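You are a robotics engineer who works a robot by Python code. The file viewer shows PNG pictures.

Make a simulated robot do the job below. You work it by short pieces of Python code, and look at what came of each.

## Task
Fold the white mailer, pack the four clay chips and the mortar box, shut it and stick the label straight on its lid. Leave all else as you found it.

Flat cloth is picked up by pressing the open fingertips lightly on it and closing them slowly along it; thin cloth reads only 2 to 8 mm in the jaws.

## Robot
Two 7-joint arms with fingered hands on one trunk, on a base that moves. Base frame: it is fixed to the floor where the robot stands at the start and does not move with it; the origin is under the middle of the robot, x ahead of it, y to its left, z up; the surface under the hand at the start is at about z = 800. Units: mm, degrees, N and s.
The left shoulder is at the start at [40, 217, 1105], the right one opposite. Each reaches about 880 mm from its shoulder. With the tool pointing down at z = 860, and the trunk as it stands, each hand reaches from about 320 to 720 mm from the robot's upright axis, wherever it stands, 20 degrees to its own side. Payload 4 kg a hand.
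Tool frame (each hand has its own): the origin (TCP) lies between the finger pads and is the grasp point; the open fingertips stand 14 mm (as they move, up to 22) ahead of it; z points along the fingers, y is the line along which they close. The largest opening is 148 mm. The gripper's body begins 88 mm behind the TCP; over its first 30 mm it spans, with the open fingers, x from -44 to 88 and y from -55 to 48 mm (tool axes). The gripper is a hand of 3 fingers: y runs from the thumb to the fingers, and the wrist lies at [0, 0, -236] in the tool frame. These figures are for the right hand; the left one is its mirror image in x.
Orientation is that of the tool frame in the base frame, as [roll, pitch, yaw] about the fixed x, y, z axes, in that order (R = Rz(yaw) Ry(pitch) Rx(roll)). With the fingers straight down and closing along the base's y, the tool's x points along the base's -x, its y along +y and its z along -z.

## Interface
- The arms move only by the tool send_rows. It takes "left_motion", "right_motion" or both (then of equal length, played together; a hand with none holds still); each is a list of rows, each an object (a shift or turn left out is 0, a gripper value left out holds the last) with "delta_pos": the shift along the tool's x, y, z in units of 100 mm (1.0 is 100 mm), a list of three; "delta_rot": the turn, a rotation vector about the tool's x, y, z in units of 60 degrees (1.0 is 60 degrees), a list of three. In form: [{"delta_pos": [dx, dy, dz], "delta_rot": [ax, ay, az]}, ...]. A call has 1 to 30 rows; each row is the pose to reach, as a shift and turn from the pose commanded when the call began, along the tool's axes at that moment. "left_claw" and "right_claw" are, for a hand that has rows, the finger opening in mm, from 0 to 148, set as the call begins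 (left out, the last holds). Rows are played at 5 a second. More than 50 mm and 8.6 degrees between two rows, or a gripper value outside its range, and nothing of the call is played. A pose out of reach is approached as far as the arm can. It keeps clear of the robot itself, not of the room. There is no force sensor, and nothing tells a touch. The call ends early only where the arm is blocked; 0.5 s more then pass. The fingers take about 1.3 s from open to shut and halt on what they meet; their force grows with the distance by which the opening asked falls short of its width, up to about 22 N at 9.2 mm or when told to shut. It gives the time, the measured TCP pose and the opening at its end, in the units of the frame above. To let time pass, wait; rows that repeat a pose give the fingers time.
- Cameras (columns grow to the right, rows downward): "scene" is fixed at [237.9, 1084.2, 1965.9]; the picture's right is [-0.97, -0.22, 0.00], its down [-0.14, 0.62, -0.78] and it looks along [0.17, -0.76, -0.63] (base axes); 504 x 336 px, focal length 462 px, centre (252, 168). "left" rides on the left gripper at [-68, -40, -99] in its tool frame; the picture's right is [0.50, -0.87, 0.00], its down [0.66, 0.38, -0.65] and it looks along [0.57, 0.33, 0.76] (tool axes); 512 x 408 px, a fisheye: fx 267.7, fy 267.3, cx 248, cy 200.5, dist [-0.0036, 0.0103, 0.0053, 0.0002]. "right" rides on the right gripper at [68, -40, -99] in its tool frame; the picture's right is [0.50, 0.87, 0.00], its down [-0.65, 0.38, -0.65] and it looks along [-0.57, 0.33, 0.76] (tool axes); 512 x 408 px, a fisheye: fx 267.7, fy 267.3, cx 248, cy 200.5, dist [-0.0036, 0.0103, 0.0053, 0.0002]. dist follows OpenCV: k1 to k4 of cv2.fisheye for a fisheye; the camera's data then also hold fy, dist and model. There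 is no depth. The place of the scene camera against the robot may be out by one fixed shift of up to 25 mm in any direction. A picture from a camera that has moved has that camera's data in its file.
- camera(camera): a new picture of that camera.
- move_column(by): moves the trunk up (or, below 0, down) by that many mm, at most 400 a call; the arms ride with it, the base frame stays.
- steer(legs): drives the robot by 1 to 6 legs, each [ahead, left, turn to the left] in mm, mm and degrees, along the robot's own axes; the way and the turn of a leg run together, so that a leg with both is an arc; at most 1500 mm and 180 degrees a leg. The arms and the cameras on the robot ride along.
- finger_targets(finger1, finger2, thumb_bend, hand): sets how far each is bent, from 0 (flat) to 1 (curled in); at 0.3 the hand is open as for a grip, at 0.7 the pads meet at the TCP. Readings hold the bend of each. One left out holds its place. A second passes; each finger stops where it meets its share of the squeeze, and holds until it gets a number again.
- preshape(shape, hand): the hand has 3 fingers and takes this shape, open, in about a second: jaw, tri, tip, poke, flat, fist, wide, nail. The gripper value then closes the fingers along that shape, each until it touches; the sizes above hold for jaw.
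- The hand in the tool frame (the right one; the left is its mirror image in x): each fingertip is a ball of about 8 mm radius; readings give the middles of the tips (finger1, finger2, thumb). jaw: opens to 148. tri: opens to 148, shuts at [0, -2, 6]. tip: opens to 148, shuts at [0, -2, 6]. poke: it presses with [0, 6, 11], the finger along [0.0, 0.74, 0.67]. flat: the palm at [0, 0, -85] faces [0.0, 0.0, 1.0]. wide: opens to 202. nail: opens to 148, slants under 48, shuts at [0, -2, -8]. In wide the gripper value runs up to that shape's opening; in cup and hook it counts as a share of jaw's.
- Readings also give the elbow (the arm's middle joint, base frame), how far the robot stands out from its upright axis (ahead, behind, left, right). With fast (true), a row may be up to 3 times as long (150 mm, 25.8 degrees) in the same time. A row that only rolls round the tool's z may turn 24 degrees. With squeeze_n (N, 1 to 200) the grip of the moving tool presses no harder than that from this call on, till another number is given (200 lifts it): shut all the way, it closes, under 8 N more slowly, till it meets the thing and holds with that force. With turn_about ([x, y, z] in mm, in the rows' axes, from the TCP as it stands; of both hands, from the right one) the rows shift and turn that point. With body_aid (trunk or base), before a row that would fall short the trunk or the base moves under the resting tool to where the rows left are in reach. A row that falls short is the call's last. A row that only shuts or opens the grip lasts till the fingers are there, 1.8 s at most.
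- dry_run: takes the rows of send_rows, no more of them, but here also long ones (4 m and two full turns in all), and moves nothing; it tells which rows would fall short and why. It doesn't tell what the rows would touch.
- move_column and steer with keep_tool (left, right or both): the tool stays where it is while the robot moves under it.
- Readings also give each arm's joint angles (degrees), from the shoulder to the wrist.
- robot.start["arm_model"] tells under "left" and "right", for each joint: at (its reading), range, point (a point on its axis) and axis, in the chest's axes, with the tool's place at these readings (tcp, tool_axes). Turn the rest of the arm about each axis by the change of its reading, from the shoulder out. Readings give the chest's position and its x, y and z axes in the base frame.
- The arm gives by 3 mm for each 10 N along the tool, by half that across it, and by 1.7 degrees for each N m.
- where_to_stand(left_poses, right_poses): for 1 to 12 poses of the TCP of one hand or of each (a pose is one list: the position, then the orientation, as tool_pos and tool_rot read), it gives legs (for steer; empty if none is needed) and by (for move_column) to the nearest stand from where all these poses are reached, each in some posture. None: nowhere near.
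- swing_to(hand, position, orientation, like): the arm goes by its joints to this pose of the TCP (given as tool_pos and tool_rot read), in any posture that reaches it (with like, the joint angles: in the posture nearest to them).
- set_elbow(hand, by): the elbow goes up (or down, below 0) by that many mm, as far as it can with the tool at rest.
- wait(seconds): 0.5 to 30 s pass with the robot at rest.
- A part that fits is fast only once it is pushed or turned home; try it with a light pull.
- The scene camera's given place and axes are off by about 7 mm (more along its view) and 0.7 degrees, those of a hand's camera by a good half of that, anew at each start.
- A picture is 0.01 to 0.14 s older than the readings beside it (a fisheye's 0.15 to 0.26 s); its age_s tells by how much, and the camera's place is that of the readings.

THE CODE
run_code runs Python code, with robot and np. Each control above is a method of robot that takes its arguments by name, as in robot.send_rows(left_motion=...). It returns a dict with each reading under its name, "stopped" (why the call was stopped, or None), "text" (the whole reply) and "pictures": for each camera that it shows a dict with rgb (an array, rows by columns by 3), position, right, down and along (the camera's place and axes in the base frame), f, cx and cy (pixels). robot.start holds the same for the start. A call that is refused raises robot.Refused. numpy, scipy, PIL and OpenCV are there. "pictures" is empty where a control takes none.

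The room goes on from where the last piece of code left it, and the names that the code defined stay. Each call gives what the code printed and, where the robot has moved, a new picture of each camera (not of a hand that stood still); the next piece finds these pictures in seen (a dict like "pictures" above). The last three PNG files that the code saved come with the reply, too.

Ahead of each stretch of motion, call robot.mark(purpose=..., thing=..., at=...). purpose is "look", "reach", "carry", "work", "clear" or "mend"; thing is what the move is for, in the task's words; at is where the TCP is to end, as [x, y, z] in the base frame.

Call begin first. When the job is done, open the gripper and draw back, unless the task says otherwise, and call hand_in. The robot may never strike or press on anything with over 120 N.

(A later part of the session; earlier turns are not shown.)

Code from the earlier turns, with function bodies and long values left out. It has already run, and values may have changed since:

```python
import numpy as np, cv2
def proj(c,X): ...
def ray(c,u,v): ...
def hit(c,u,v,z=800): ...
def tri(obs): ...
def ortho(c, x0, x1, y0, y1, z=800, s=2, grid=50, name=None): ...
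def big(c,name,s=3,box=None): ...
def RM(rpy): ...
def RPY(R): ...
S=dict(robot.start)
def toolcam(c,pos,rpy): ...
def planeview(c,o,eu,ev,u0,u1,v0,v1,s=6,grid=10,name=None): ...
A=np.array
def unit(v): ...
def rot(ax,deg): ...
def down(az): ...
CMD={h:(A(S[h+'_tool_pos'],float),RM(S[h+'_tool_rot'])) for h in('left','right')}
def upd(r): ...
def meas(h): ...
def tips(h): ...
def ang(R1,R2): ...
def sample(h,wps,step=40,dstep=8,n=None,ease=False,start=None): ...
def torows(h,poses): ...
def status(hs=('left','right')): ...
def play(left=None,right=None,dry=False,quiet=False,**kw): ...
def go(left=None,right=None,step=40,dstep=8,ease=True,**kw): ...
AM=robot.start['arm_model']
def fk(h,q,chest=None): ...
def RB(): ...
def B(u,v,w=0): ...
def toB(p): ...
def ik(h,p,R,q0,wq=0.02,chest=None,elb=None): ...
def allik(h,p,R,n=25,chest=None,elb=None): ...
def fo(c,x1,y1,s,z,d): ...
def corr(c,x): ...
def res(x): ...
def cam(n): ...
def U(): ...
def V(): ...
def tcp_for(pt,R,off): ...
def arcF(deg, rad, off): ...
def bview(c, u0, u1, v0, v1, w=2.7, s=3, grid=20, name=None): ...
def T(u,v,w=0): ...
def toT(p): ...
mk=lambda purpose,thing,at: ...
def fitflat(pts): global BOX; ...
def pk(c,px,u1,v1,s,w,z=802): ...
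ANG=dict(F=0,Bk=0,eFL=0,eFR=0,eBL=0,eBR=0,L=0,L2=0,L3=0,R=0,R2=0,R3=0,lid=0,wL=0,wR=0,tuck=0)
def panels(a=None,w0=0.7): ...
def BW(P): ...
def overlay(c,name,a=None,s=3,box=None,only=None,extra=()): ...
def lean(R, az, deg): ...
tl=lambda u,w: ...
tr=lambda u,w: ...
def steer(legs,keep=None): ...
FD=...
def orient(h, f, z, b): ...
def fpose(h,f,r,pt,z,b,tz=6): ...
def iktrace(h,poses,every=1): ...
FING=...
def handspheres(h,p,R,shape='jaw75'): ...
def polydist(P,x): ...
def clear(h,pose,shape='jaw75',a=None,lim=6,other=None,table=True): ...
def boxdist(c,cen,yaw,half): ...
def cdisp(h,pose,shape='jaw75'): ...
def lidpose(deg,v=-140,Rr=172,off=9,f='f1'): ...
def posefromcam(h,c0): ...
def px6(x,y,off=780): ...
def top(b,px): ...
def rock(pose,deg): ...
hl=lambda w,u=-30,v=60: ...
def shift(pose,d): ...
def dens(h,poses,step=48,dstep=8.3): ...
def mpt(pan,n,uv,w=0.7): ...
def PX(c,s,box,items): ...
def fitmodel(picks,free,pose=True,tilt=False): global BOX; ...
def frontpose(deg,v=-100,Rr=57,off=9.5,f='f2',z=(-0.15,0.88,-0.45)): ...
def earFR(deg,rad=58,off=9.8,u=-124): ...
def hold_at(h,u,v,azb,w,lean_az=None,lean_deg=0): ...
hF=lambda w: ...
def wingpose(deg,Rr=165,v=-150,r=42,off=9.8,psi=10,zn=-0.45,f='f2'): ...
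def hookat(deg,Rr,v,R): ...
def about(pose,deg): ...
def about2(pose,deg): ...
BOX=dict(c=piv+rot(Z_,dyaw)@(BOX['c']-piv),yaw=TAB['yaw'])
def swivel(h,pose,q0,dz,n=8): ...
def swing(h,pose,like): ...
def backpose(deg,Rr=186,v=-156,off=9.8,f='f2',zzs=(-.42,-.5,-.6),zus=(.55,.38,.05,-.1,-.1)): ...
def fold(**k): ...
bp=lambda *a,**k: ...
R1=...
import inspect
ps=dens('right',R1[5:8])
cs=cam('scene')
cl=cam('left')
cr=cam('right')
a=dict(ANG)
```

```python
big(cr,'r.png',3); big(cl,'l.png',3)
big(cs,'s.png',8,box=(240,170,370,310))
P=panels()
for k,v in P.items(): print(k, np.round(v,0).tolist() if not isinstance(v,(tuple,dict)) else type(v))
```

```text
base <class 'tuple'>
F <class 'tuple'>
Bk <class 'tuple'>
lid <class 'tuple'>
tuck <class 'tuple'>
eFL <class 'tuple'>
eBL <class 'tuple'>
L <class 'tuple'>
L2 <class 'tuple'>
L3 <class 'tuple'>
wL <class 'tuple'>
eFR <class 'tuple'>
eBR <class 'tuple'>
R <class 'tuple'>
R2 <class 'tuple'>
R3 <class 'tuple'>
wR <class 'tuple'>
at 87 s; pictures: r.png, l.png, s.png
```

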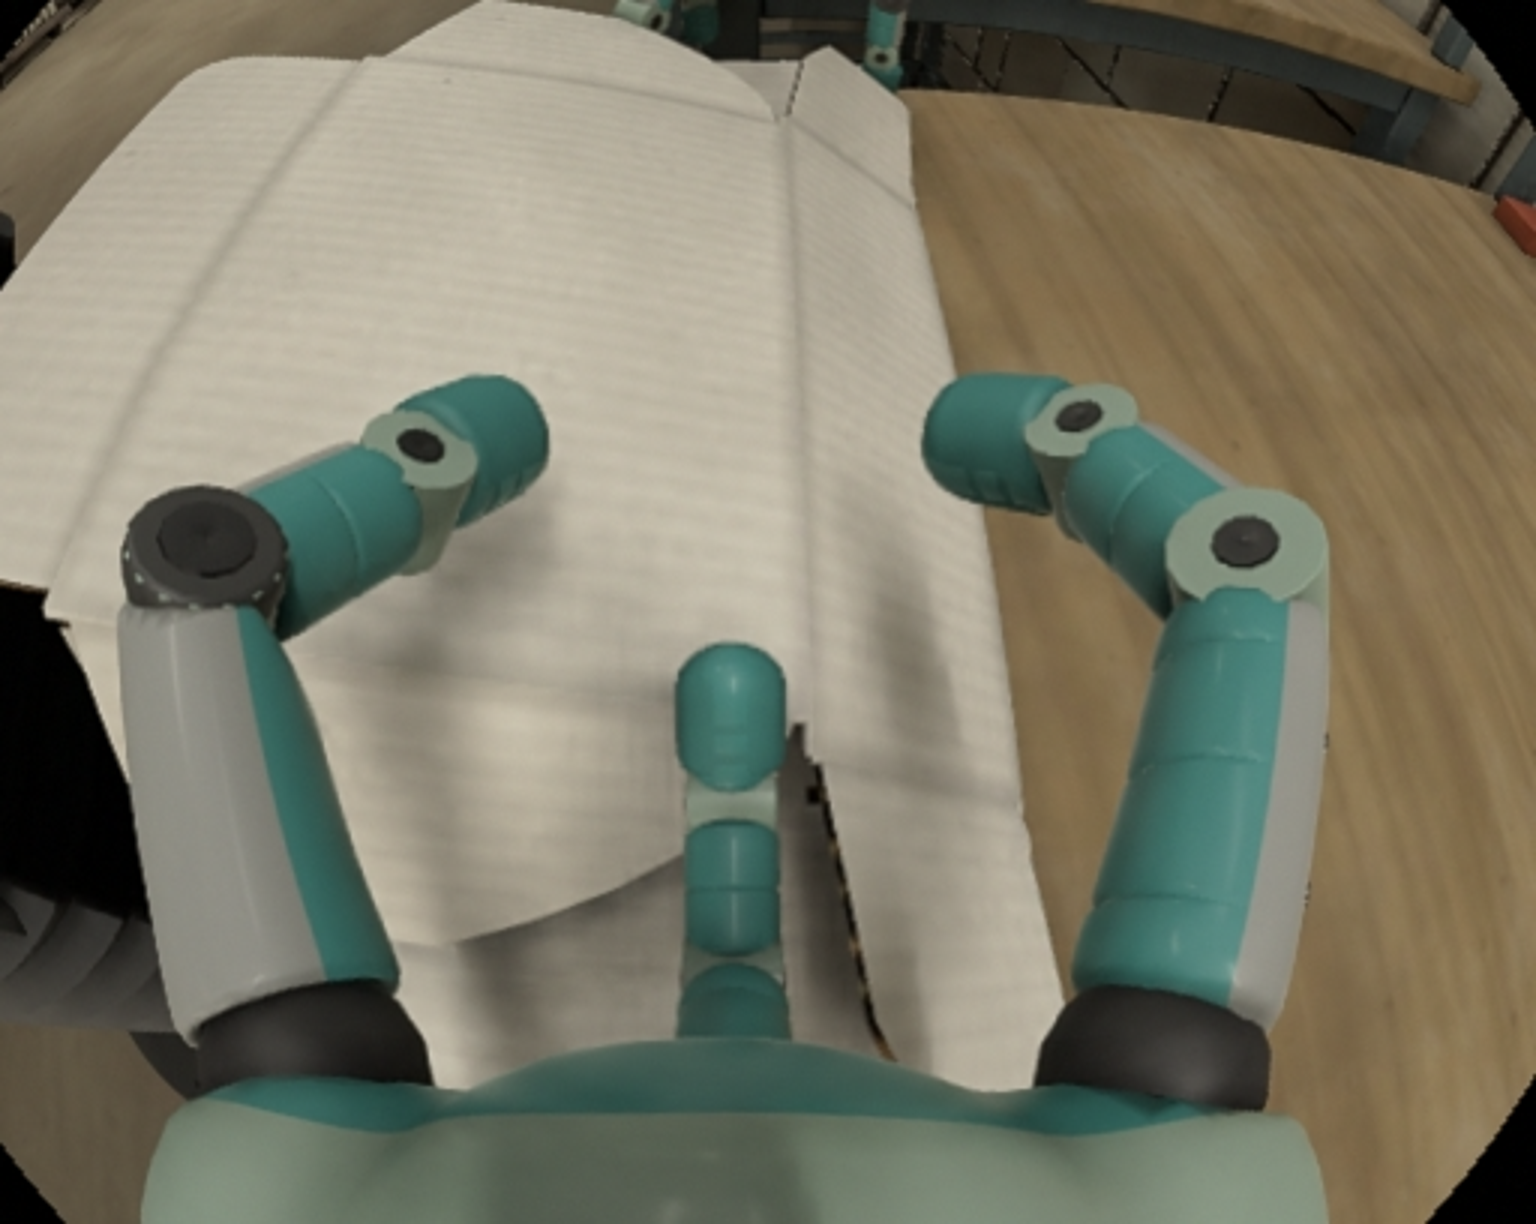

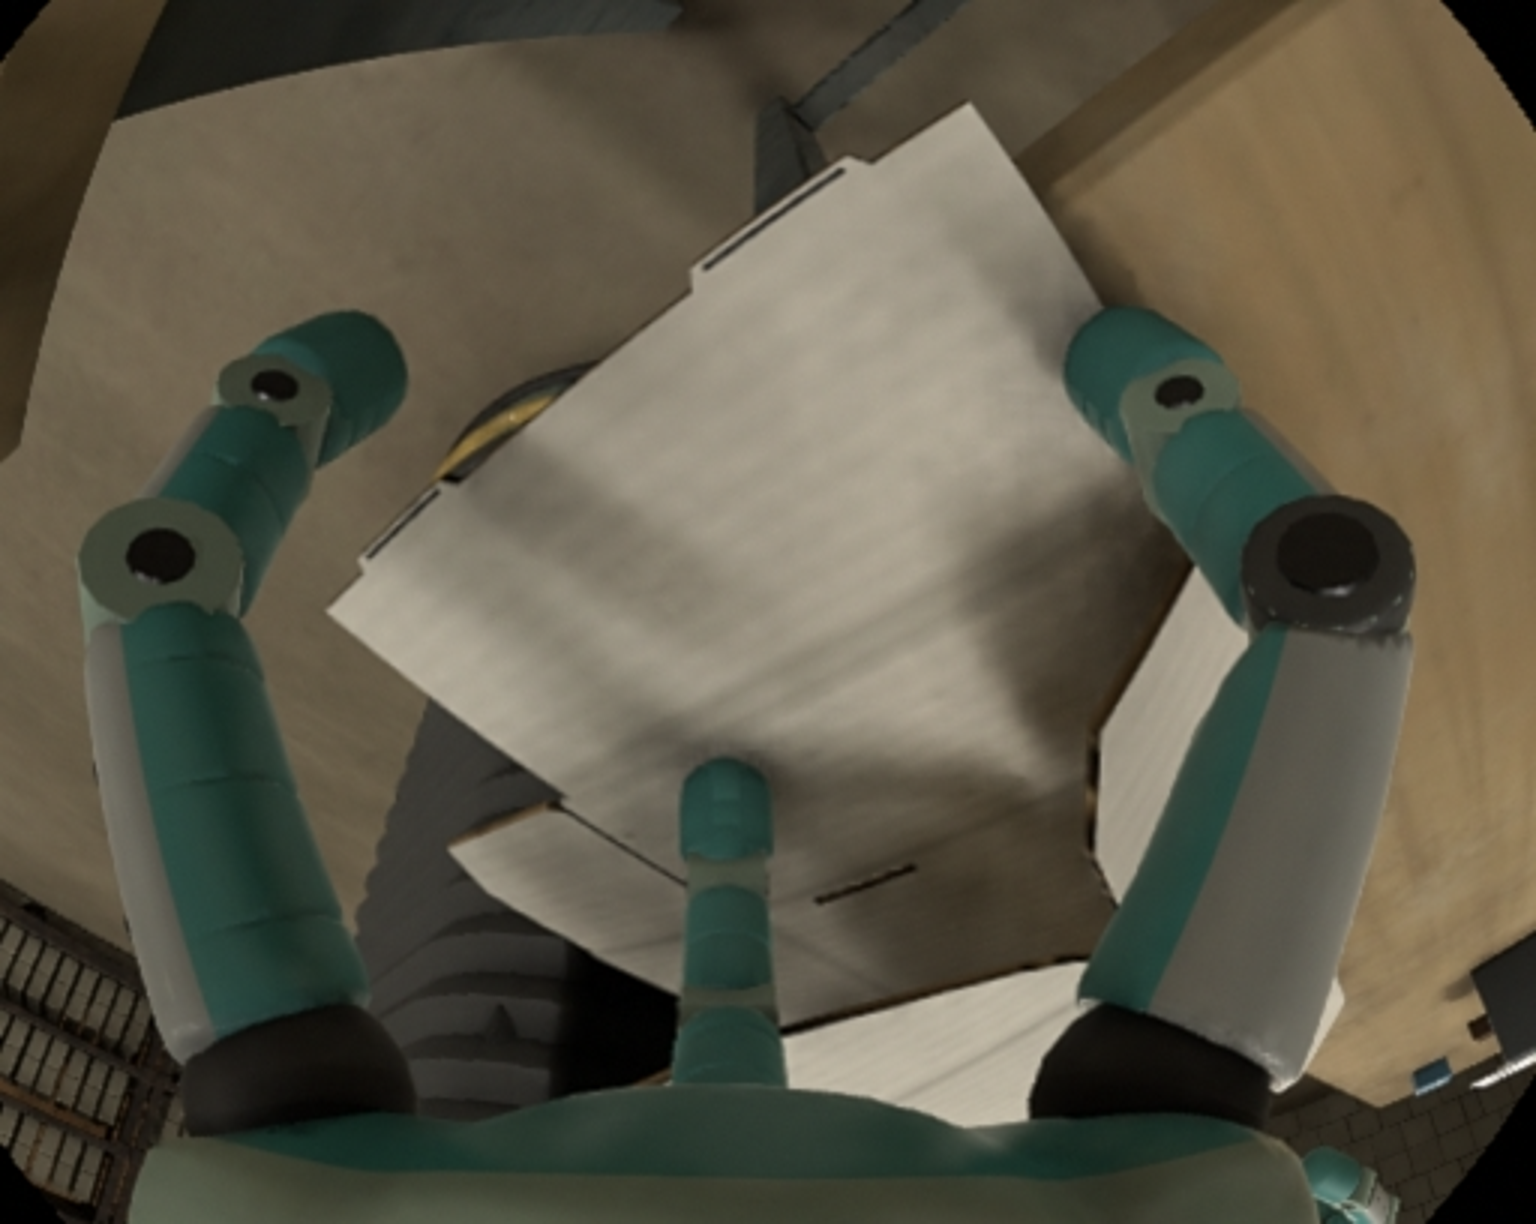

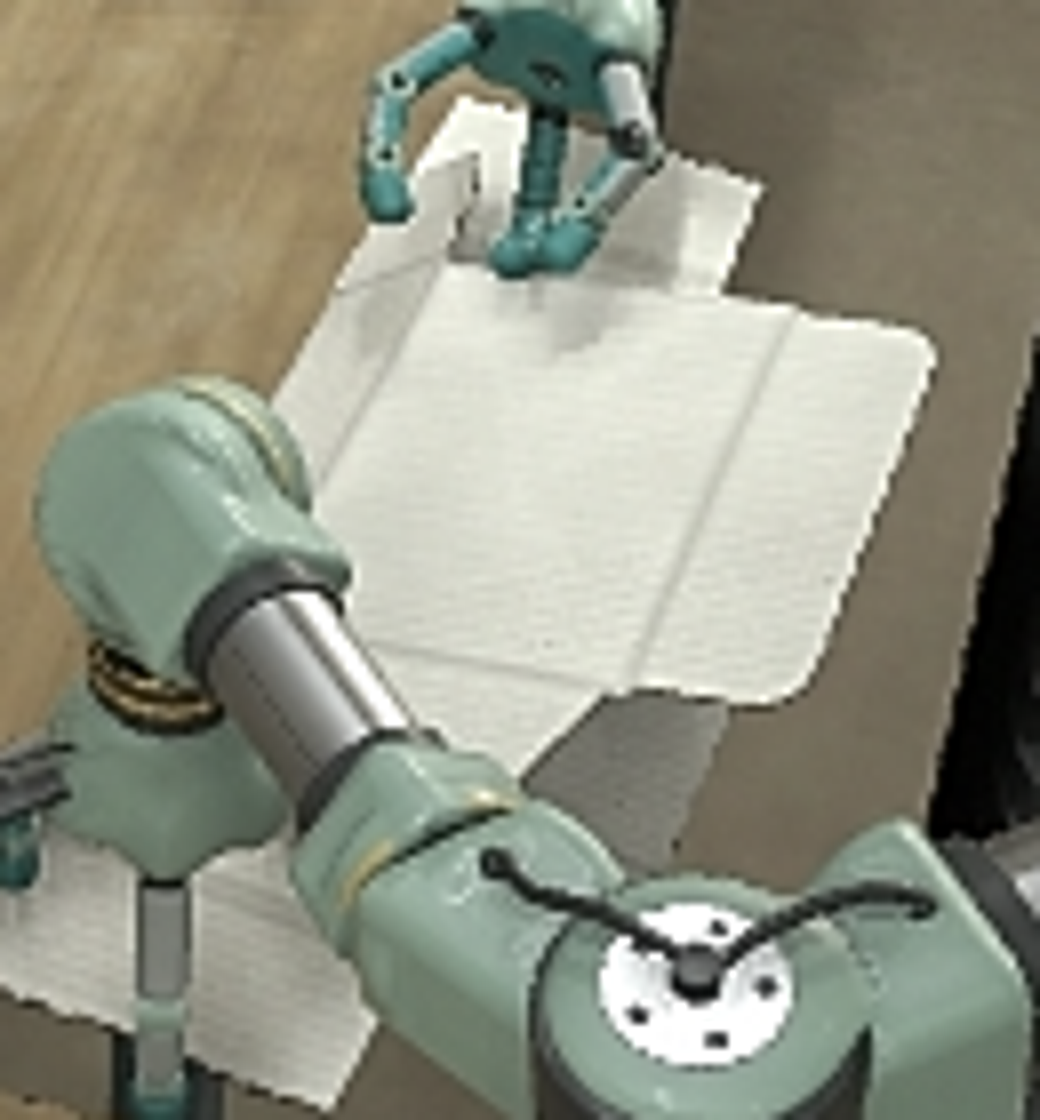

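```python
P=panels({k:0 for k in ANG})
for k,v in P.items():
    print(k, [ (np.round(x,1).tolist() if hasattr(x,'shape') else type(x)) for x in v])
```

```text
base [[[-82.0, -125.0, 0.7], [-82.0, 125.0, 0.7], [82.0, 125.0, 0.7], [82.0, -125.0, 0.7]], <class 'tuple'>]
F [[[-82.0, -122.5, 0.7], [-154.0, -122.5, 0.7], [-154.0, -10.7, 0.7], [-144.0, 0.0, 0.7], [-154.0, 10.7, 0.7], [-154.0, 122.5, 0.7], [-82.0, 122.5, 0.7]], <class 'tuple'>]
Bk [[[82.0, -122.5, 0.7], [154.5, -122.5, 0.7], [154.5, 122.5, 0.7], [82.0, 122.5, 0.7]], <class 'tuple'>]
lid [[[154.5, -114.0, 0.7], [312.0, -114.0, 0.7], [312.0, 114.0, 0.7], [154.5, 114.0, 0.7]], <class 'tuple'>]
tuck [[[312.0, -110.0, 0.7], [360.0, -110.0, 0.7], [374.0, -104.0, 0.7], [379.0, -90.0, 0.7], [379.0, 90.0, 0.7], [374.0, 104.0, 0.7], [360.0, 110.0, 0.7], [312.0, 110.0, 0.7]], <class 'tuple'>]
eFL [[[-84.0, 122.5, 0.7], [-84.0, 199.5, 0.7], [-136.0, 199.5, 0.7], [-148.0, 176.0, 0.7], [-152.0, 122.5, 0.7]], <class 'tuple'>]
eBL [[[84.0, 122.5, 0.7], [84.0, 199.5, 0.7], [136.0, 199.5, 0.7], [148.0, 176.0, 0.7], [152.0, 122.5, 0.7]], <class 'tuple'>]
L [[[-82.0, 125.0, 0.7], [-82.0, 197.5, 0.7], [82.0, 197.5, 0.7], [82.0, 125.0, 0.7]], <class 'tuple'>]
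L2 [[[-79.0, 197.5, 0.7], [-79.0, 205.0, 0.7], [79.0, 205.0, 0.7], [79.0, 197.5, 0.7]], <class 'tuple'>]
L3 [[[-78.0, 205.0, 0.7], [-75.3, 275.5, 0.7], [75.3, 275.5, 0.7], [78.0, 205.0, 0.7]], <class 'tuple'>]
wL [[[157.0, 114.0, 0.7], [160.0, 128.0, 0.7], [174.0, 147.0, 0.7], [196.0, 166.0, 0.7], [222.0, 180.0, 0.7], [284.0, 180.0, 0.7], [306.0, 114.0, 0.7]], <class 'tuple'>]
eFR [[[-84.0, -122.5, 0.7], [-84.0, -199.5, 0.7], [-136.0, -199.5, 0.7], [-148.0, -176.0, 0.7], [-152.0, -122.5, 0.7]], <class 'tuple'>]
eBR [[[84.0, -122.5, 0.7], [84.0, -199.5, 0.7], [136.0, -199.5, 0.7], [148.0, -176.0, 0.7], [152.0, -122.5, 0.7]], <class 'tuple'>]
R [[[-82.0, -125.0, 0.7], [-82.0, -197.5, 0.7], [82.0, -197.5, 0.7], [82.0, -125.0, 0.7]], <class 'tuple'>]
R2 [[[-79.0, -197.5, 0.7], [-79.0, -205.0, 0.7], [79.0, -205.0, 0.7], [79.0, -197.5, 0.7]], <class 'tuple'>]
R3 [[[-78.0, -205.0, 0.7], [-75.3, -275.5, 0.7], [75.3, -275.5, 0.7], [78.0, -205.0, 0.7]], <class 'tuple'>]
wR [[[157.0, -114.0, 0.7], [160.0, -128.0, 0.7], [174.0, -147.0, 0.7], [196.0, -166.0, 0.7], [222.0, -180.0, 0.7], [284.0, -180.0, 0.7], [306.0, -114.0, 0.7]], <class 'tuple'>]
at 87 s; pictures: none, as the robot has not moved
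```

```python
pk=PX(cr,3,None,[('Bk',(83,-122.5),(1020,805)),('Bk',(83,122.5),(913,207)),('Bk',(152,-122.5),(815,762)),('lid',(154.5,-114),(797,725)),('lid',(154.5,114),(785,120)),('lid',(312,114),(362,60)),('lid',(312,-114),(50,590)),('eBL',(136,199.5),(830,47))])
pk+=PX(cl,3,None,[('base',(-60,119.5),(818,902)),('base',(-26,119.5),(914,868)),('eFL',(-84,199.5),(555,805)),('eFL',(-136,199.5),(448,848)),('L3',(75.3,275.5),(970,102)),('L3',(-75.3,275.5),(328,610))])
pk+=PX(cs,8,(240,170,370,310),[('lid',(312,-114),(797,315)),('lid',(312,114),(632,692)),('lid',(154.5,-114),(445,262)),('Bk',(83,-122.5),(335,295)),('R3',(-75.3,-275.5),(765,187)),('R3',(75.3,-275.5),(462,98)),('L3',(-75.3,275.5),(332,1108))])
sv=(dict(BOX),dict(ANG))
res=fitmodel(pk,['Bk','lid','L3','L'],pose=True)
print(res, BOX, ANG)
```

```text
Traceback (most recent call last):
  File "code67", line 1, in <module>
    pk=PX(cr,3,None,[('Bk',(83,-122.5),(1020,805)),('Bk',(83,122.5),(913,207)),('Bk',(152,-122.5),(815,762)),('lid',(154.5,-114),(797,725)),('lid',(154.5,114),(785,120)),('lid',(312,114),(362,60)),('lid',(312,-114),(50,590)),('eBL',(136,199.5),(830,47))])
  File "code40", line 5, in PX
    return [(c,n,uv,A(box[:2])+A(px,float)/s-0.5) for n,uv,px in items]
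                      ~~~^^^^
TypeError: 'NoneType' object is not subscriptable
at 87 s; pictures: none, as the robot has not moved
```

```python
O=(0,0)
pk=PX(cr,3,O,[('Bk',(83,-122.5),(1020,805)),('Bk',(83,122.5),(913,207)),('Bk',(152,-122.5),(815,762)),('lid',(154.5,-114),(797,725)),('lid',(154.5,114),(785,120)),('lid',(312,114),(362,60)),('lid',(312,-114),(50,590)),('eBL',(136,199.5),(830,47))])
pk+=PX(cl,3,O,[('base',(-60,119.5),(818,902)),('base',(-26,119.5),(914,868)),('eFL',(-84,199.5),(555,805)),('eFL',(-136,199.5),(448,848)),('L3',(75.3,275.5),(970,102)),('L3',(-75.3,275.5),(328,610))])
pk+=PX(cs,8,(240,170,370,310),[('lid',(312,-114),(797,315)),('lid',(312,114),(632,692)),('lid',(154.5,-114),(445,262)),('Bk',(83,-122.5),(335,295)),('R3',(-75.3,-275.5),(765,187)),('R3',(75.3,-275.5),(462,98)),('L3',(-75.3,275.5),(332,1108))])
sv=(dict(BOX),dict(ANG))
res=fitmodel(pk,['Bk','lid','L3','L'],pose=True)
print(res, BOX, ANG)
```

```text
c [342.4  14.2] T [-253.2   18.7] yaw -12.3 tilt None {'Bk': 144.4, 'lid': 18.6, 'L3': -0.0, 'L': 0.3}
res [0.8 2.5 1.  2.8 3.  5.6 4.5 8.7 2.6 2.5 1.2 2.9 1.5 0.5 0.4 1.4 3.2 1.1 1.2 1.2 2.2]
None {'c': array([342.4,  14.2, 800. ]), 'yaw': np.float64(-12.306551300096151)} {'F': 0, 'Bk': np.float64(144.41947339726366), 'eFL': 0, 'eFR': np.float64(87.7559667437088), 'eBL': 0, 'eBR': 0, 'L': np.float64(0.28858002524831083), 'L2': 0, 'L3': np.float64(-0.002578289169670299), 'R': 0, 'R2': 0, 'R3': 0, 'lid': np.float64(18.64894060414177), 'wL': 0, 'wR': 8, 'tuck': 0}
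at 87 s; pictures: none, as the robot has not moved
```

```python
print(AM['right']['range'], AM['left']['range'])
print(S['stands out'], S['chest position'], S['trunk travel left (down, up)'], S['robot x, y, heading'])
print('left tips', np.round([toB(t) for t in tips('left')],1), np.round([toT(t) for t in tips('left')],1))
for v in (-275,-125,0,125,240): print('edge u at v',v, [round(float(toT(B(u,v))[0]+269.5),1) for u in (0,)], 'left edge',round(float(toT(B(78,v))[1]-257),1))
```

```text
[[-66.0, 170.0], [-23.0, 147.0], [-147.0, 147.0], [2.0, 144.0], [-164.0, 164.0], [-164.0, 164.0], [-172.0, 172.0]] [[-66.0, 170.0], [-23.0, 147.0], [-147.0, 147.0], [2.0, 144.0], [-164.0, 164.0], [-164.0, 164.0], [-172.0, 172.0]]
[611.0, 276.0, 499.0, 578.0] [-130.0, 6.5, 1100.6] [-276.0, 230.0] [-127.1, 9.9, 0.3]
left tips [[-22.1 299.7  12. ]
 [-41.4 186.2  11.6]
 [ 68.4 229.   11.9]] [[-235.   318.7   12. ]
 [-269.3  208.8   11.6]
 [-154.8  236.6   11.9]]
edge u at v -275 [-20.6] left edge -521.2
edge u at v -125 [-0.5] left edge -372.6
edge u at v 0 [16.3] left edge -248.7
edge u at v 125 [33.0] left edge -124.8
edge u at v 240 [48.4] left edge -10.9
at 87 s; pictures: none, as the robot has not moved
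```

```python
print('z now',RB().T@CMD['right'][1][:,2], 'f2 dir',RB().T@CMD['right'][1]@unit(FD['right']['f2']))
def wallp(deg,z,b,Rr=56,v=-100,off=10.5,f='f2'):
    a=np.radians(deg); e=A([np.cos(a),0,np.sin(a)]); n=A([-np.sin(a),0,np.cos(a)])
    return fpose('right',f,42,A([82,v,0.7])+Rr*e-off*n,z,b,tz=4)
def bdir(r): r=np.radians(r); return (-np.sin(r),0,-np.cos(r))
W=[(141,(-0.12,0.85,-0.5),5),(132,(-0.2,0.83,-0.52),12),(120,(-0.28,0.81,-0.5),22),(108,(-0.34,0.81,-0.47),32),(96,(-0.38,0.82,-0.42),42),(85,(-0.4,0.83,-0.38),50),(76,(-0.4,0.84,-0.36),56),(66,(-0.4,0.84,-0.36),60)]
PA=[]
for d,z,r_ in W:
    p=wallp(d,z,bdir(r_)); PA.append(p)
    print(d,np.round(toB(p[0])),clear('right',p,'jaw75',{'Bk':d,'lid':5,'wR':0},lim=5),cdisp('right',p))
ps=dens('right',PA); print(len(ps)); iktrace('right',ps,2)
r=play(right=ps,dry=True)
```

```text
z now [-0.   0.9 -0.3] f2 dir [ 0.  -0.3 -0.9]
141 [ 47. -82.  82.] f2tip/Bk:-2 f22/Bk:-1 f22/eBR:1 f21/eBR:1 f21/Bk:3 (122, 'wrist')
132 [ 58. -80.  86.] f2tip/Bk:-2 f22/Bk:-1 f22/eBR:2 f21/eBR:3 f21/Bk:4 (116, 'wrist')
120 [ 75. -79.  89.] f2tip/Bk:-2 f22/Bk:-1 f22/eBR:2 f21/eBR:3 f21/Bk:5 (106, 'wrist')
108 [ 93. -79.  89.] f2tip/Bk:-2 f22/Bk:-1 f22/eBR:2 f21/eBR:3 f21/Bk:4 (93, 'wrist')
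96 [111. -79.  85.] f2tip/Bk:-2 f22/Bk:-1 f22/eBR:1 f21/eBR:1 f21/Bk:3 (73, 'wrist')
85 [126. -80.  79.] f2tip/Bk:-1 f22/Bk:-1 f21/eBR:0 f22/eBR:0 f21/Bk:2 (54, 'wrist')
76 [138. -81.  72.] f21/eBR:-1 f2tip/Bk:-1 f22/Bk:-1 f22/eBR:-1 f21/Bk:1 (40, 'wrist')
66 [148. -81.  64.] f21/eBR:-3 f22/Bk:-2 f22/eBR:-2 f2tip/Bk:-1 f21/Bk:-1 f20/eBR:5 (32, 'wrist')
13
0 e0.0 [ 105.3   44.9 -138.8  105.6 -147.8  -30.4    3. ] elb [ 174.3 -452.4 1152.7] wr [  45.2 -302.5  179. ]
2 e0.0 [ 109.4   34.6 -144.    91.8 -150.2  -47.1   28.3] elb [ 206.3 -401.2 1183.2] wr [ 105.1 -276.   208.8]
4 e0.0 [ 106.9   30.9 -144.    81.  -146.9  -60.9   43.5] elb [ 220.8 -380.7 1173.4] wr [ 141.6 -271.6  207.9]
6 e0.0 [ 103.1   27.6 -143.7   69.8 -141.7  -73.7   57.7] elb [ 234.  -361.7 1154.6] wr [ 173.5 -270.4  199.9]
8 e0.0 [  97.7   24.9 -142.2   57.8 -135.9  -86.    72.3] elb [ 244.5 -345.2 1125.4] wr [ 201.  -273.3  184.2]
10 e0.0 [  92.4   22.3 -140.3   46.2 -130.9  -96.4   85.5] elb [ 251.4 -329.  1094.9] wr [ 220.9 -276.4  168.8]
12 e0.2 [  83.6   16.9 -136.3   24.8 -124.1 -112.1  107.2] elb [ 256.7 -294.1 1042.3] wr [ 242.5 -279.8  149.5]
every row is in reach
right fingertips at the last pose, as now bent (base frame): [[505.0, -94.0, 841.0], [448.0, -110.0, 846.0], [472.0, -76.0, 903.0]]
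at 87 s; pictures: scene
```

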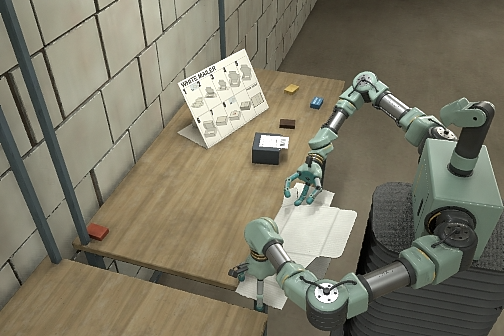

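```python
W=[(140,(-0.12,0.85,-0.5),5),(131,(-0.18,0.83,-0.53),12),(120,(-0.24,0.81,-0.53),22),(108,(-0.28,0.82,-0.5),32),(96,(-0.3,0.83,-0.47),42),(86,(-0.3,0.85,-0.43),50),(78,(-0.28,0.87,-0.4),55),(71,(-0.25,0.88,-0.4),58),(62,(-0.2,0.9,-0.39),60)]
PA=[wallp(d,z,bdir(r_),off=11) for d,z,r_ in W]
for (d,_,_),p in zip(W,PA): print(d,clear('right',p,'jaw75',{'Bk':d,'lid':5,'wR':0},lim=1),cdisp('right',p))
ps=dens('right',PA); print(len(ps))
r=robot.dry_run(right_motion=torows('right',ps)); print(r['text'][:200])
if 'every row is in reach' in r['text']:
    mk('work','back wall of the mailer',PA[-1][0])
    play(right=ps)
    cs=cam('scene'); cl=cam('left'); cr=cam('right')
    a=dict(Bk=72,lid=3,wR=0)
    overlay(cs,'s.png',a,7,box=(210,130,370,310)); overlay(cr,'r.png',a,s=2); overlay(cl,'l.png',a,s=2)
    print(np.round([toB(t) for t in tips('right')],1))
```

```text
140 f2tip/Bk:-1 f22/Bk:-1 (122, 'wrist')
131 f2tip/Bk:-1 f22/Bk:-0 (120, 'wrist')
120 f2tip/Bk:-1 f22/Bk:-0 (114, 'wrist')
108 f2tip/Bk:-1 f22/Bk:-1 (101, 'wrist')
96 f2tip/Bk:-1 f22/Bk:-1 f21/eBR:-1 f22/eBR:-0 (85, 'wrist')
86 f21/eBR:-3 f22/Bk:-2 f22/eBR:-2 f2tip/Bk:-1 f21/Bk:-1 (66, 'wrist')
78 f21/eBR:-6 f22/Bk:-3 f22/eBR:-3 f21/Bk:-2 f2tip/Bk:-1 (51, 'wrist')
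71 f21/eBR:-10 f22/Bk:-4 f22/eBR:-4 f21/Bk:-4 f20/eBR:-3 f2tip/Bk:-1 (45, 'wrist')
62 palm/wR:-12 f21/eBR:-10 f20/eBR:-9 f22/Bk:-5 f21/Bk:-5 f22/eBR:-4 f2tip/Bk:-0 (36, 'wrist')
14
every row is in reach
right fingertips at the last pose, as now bent (base frame): [[510.0, -110.0, 840.0], [451.0, -114.0, 844.0], [480.0, -84.0, 901.0]]
["right joints allow a turn about the tool's z of: [80.0, -270.0]"]
right pos [ 476.5 -103.2  862.4] err [ 1.9  2.2 -0.3] angerr 0.2 open 68.0 bend [0.52, 0.52, 0.49] q [93.5, 30.0, -136.2, 59.0, -139.7, -73.6, 86.9] elb [237.9, -370.6, 1105.7]
[[190.3 -83.8  37.6]
 [120.2 -98.1  45.3]
 [155.8 -65.5 100.1]]
at 91 s; pictures: scene, right, s.png, r.png, l.png
```

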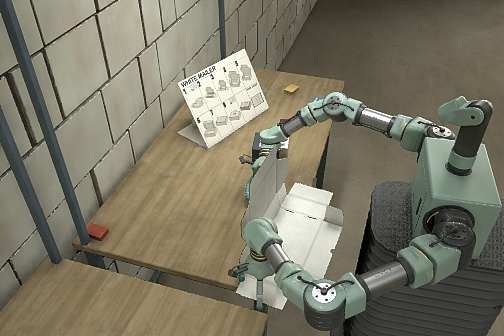

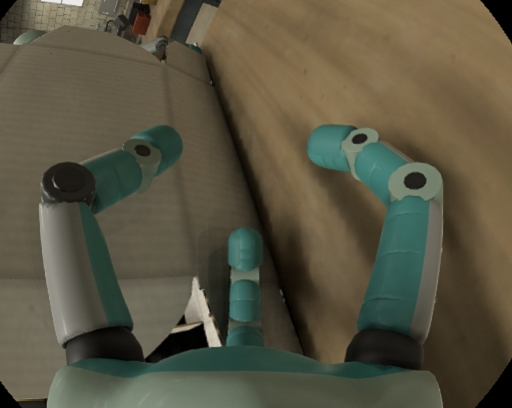

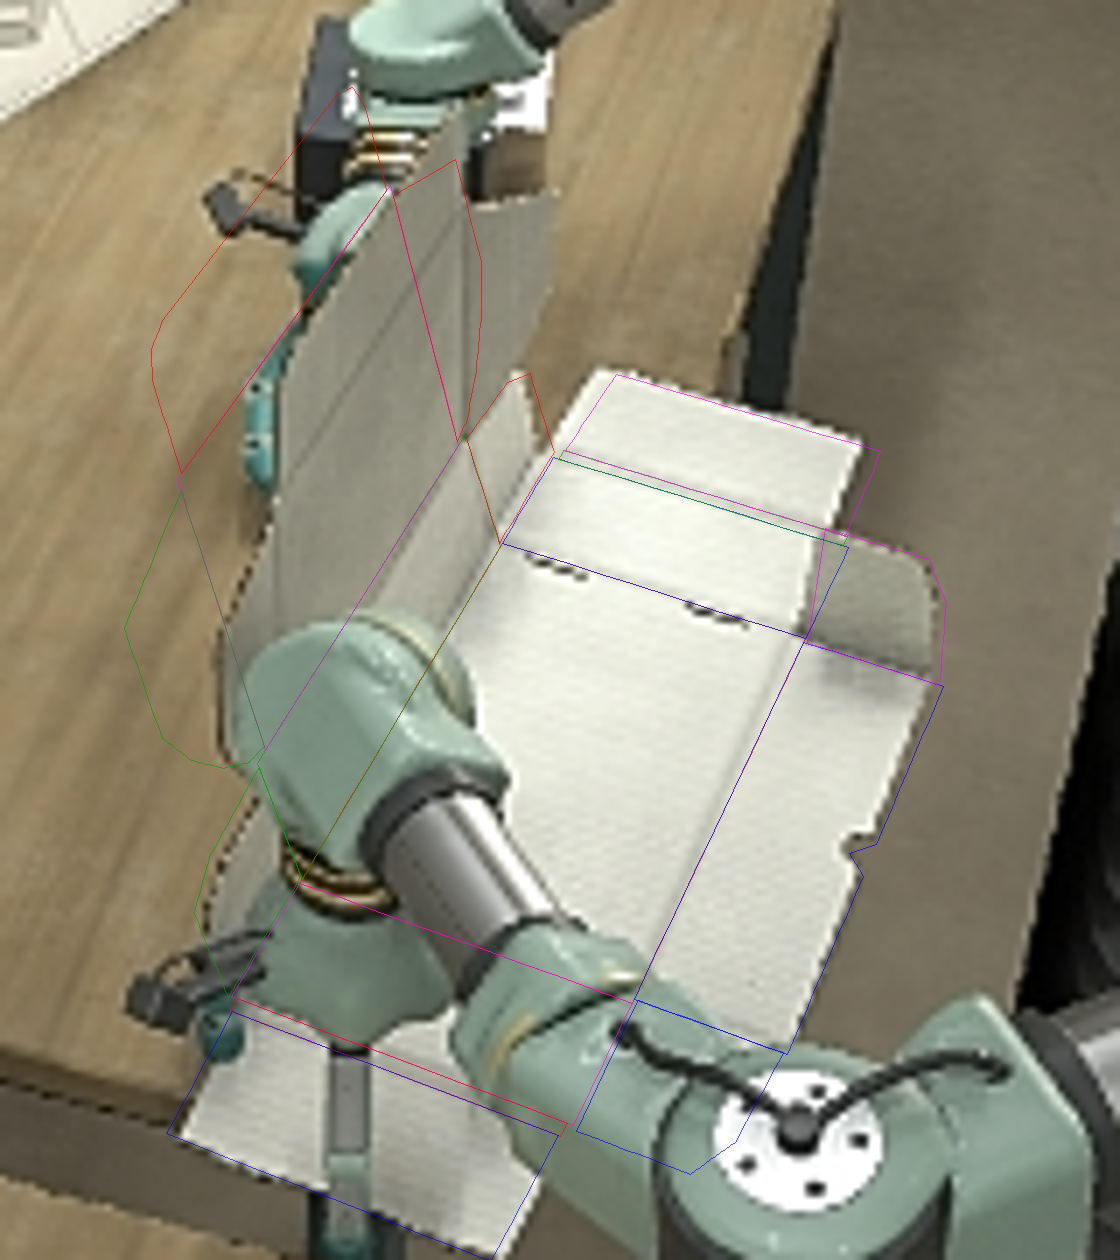

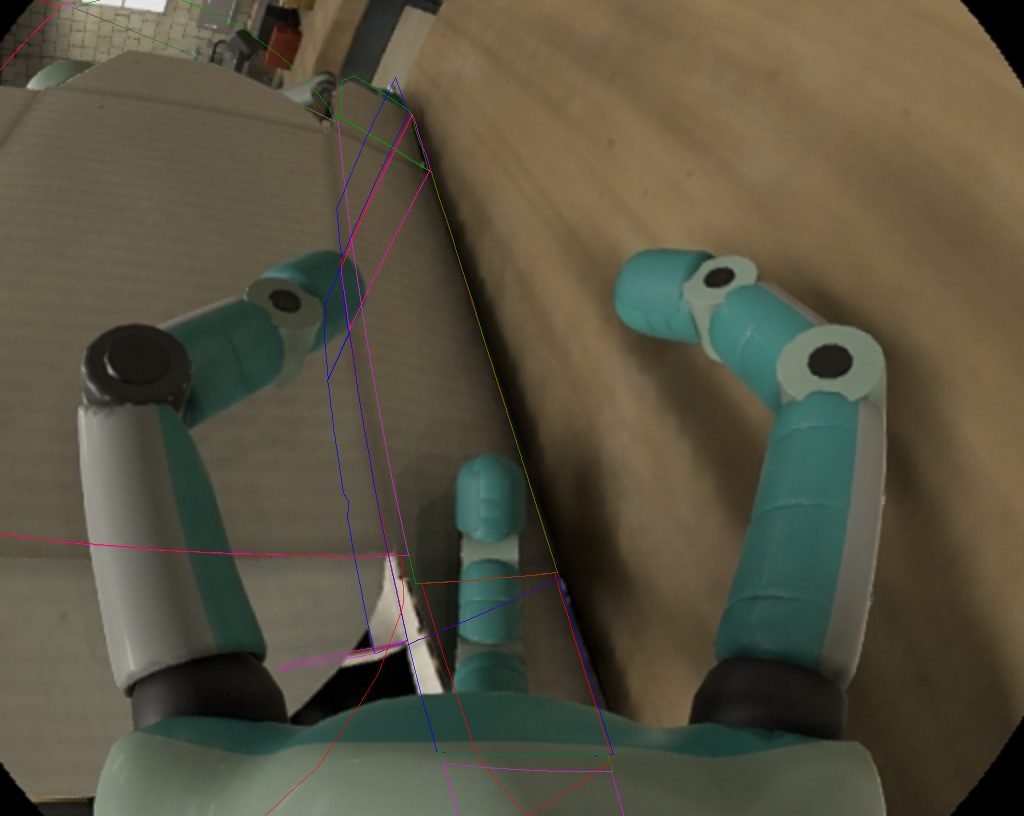

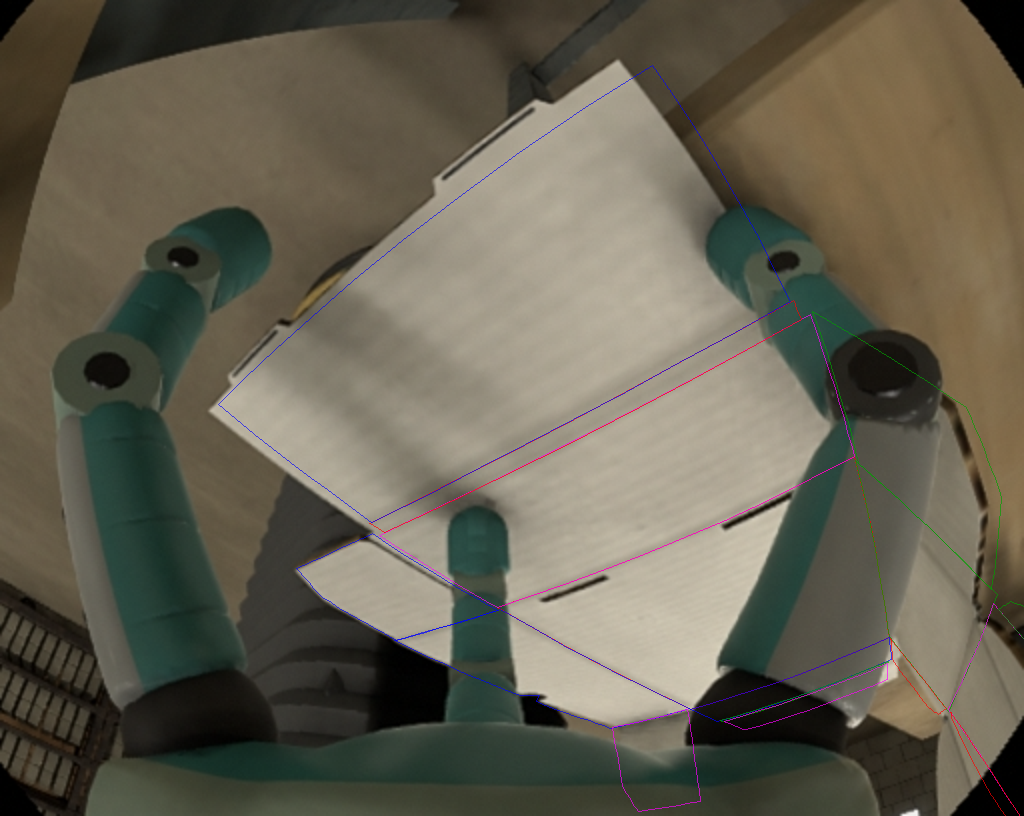

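```python
big(cr,'r.png',3); big(cl,'l.png',3)
big(cs,'s.png',8,box=(225,135,365,310))
status()
```

```text
left pos [395.7 245.6 816.8] err [-0.9  0.6 12.3] angerr 1.5 open 116.9 bend [0.39, 0.38, 0.38] q [83.2, 40.8, -89.0, 93.7, -129.9, 107.3, -1.8] elb [204.5, 444.5, 1070.5]
right pos [ 476.5 -103.2  862.4] err [ 1.9  2.2 -0.3] angerr 0.2 open 68.0 bend [0.52, 0.52, 0.49] q [93.5, 30.0, -136.2, 59.0, -139.7, -73.6, 86.9] elb [237.9, -370.6, 1105.7]
at 91 s; pictures: r.png, l.png, s.png
```

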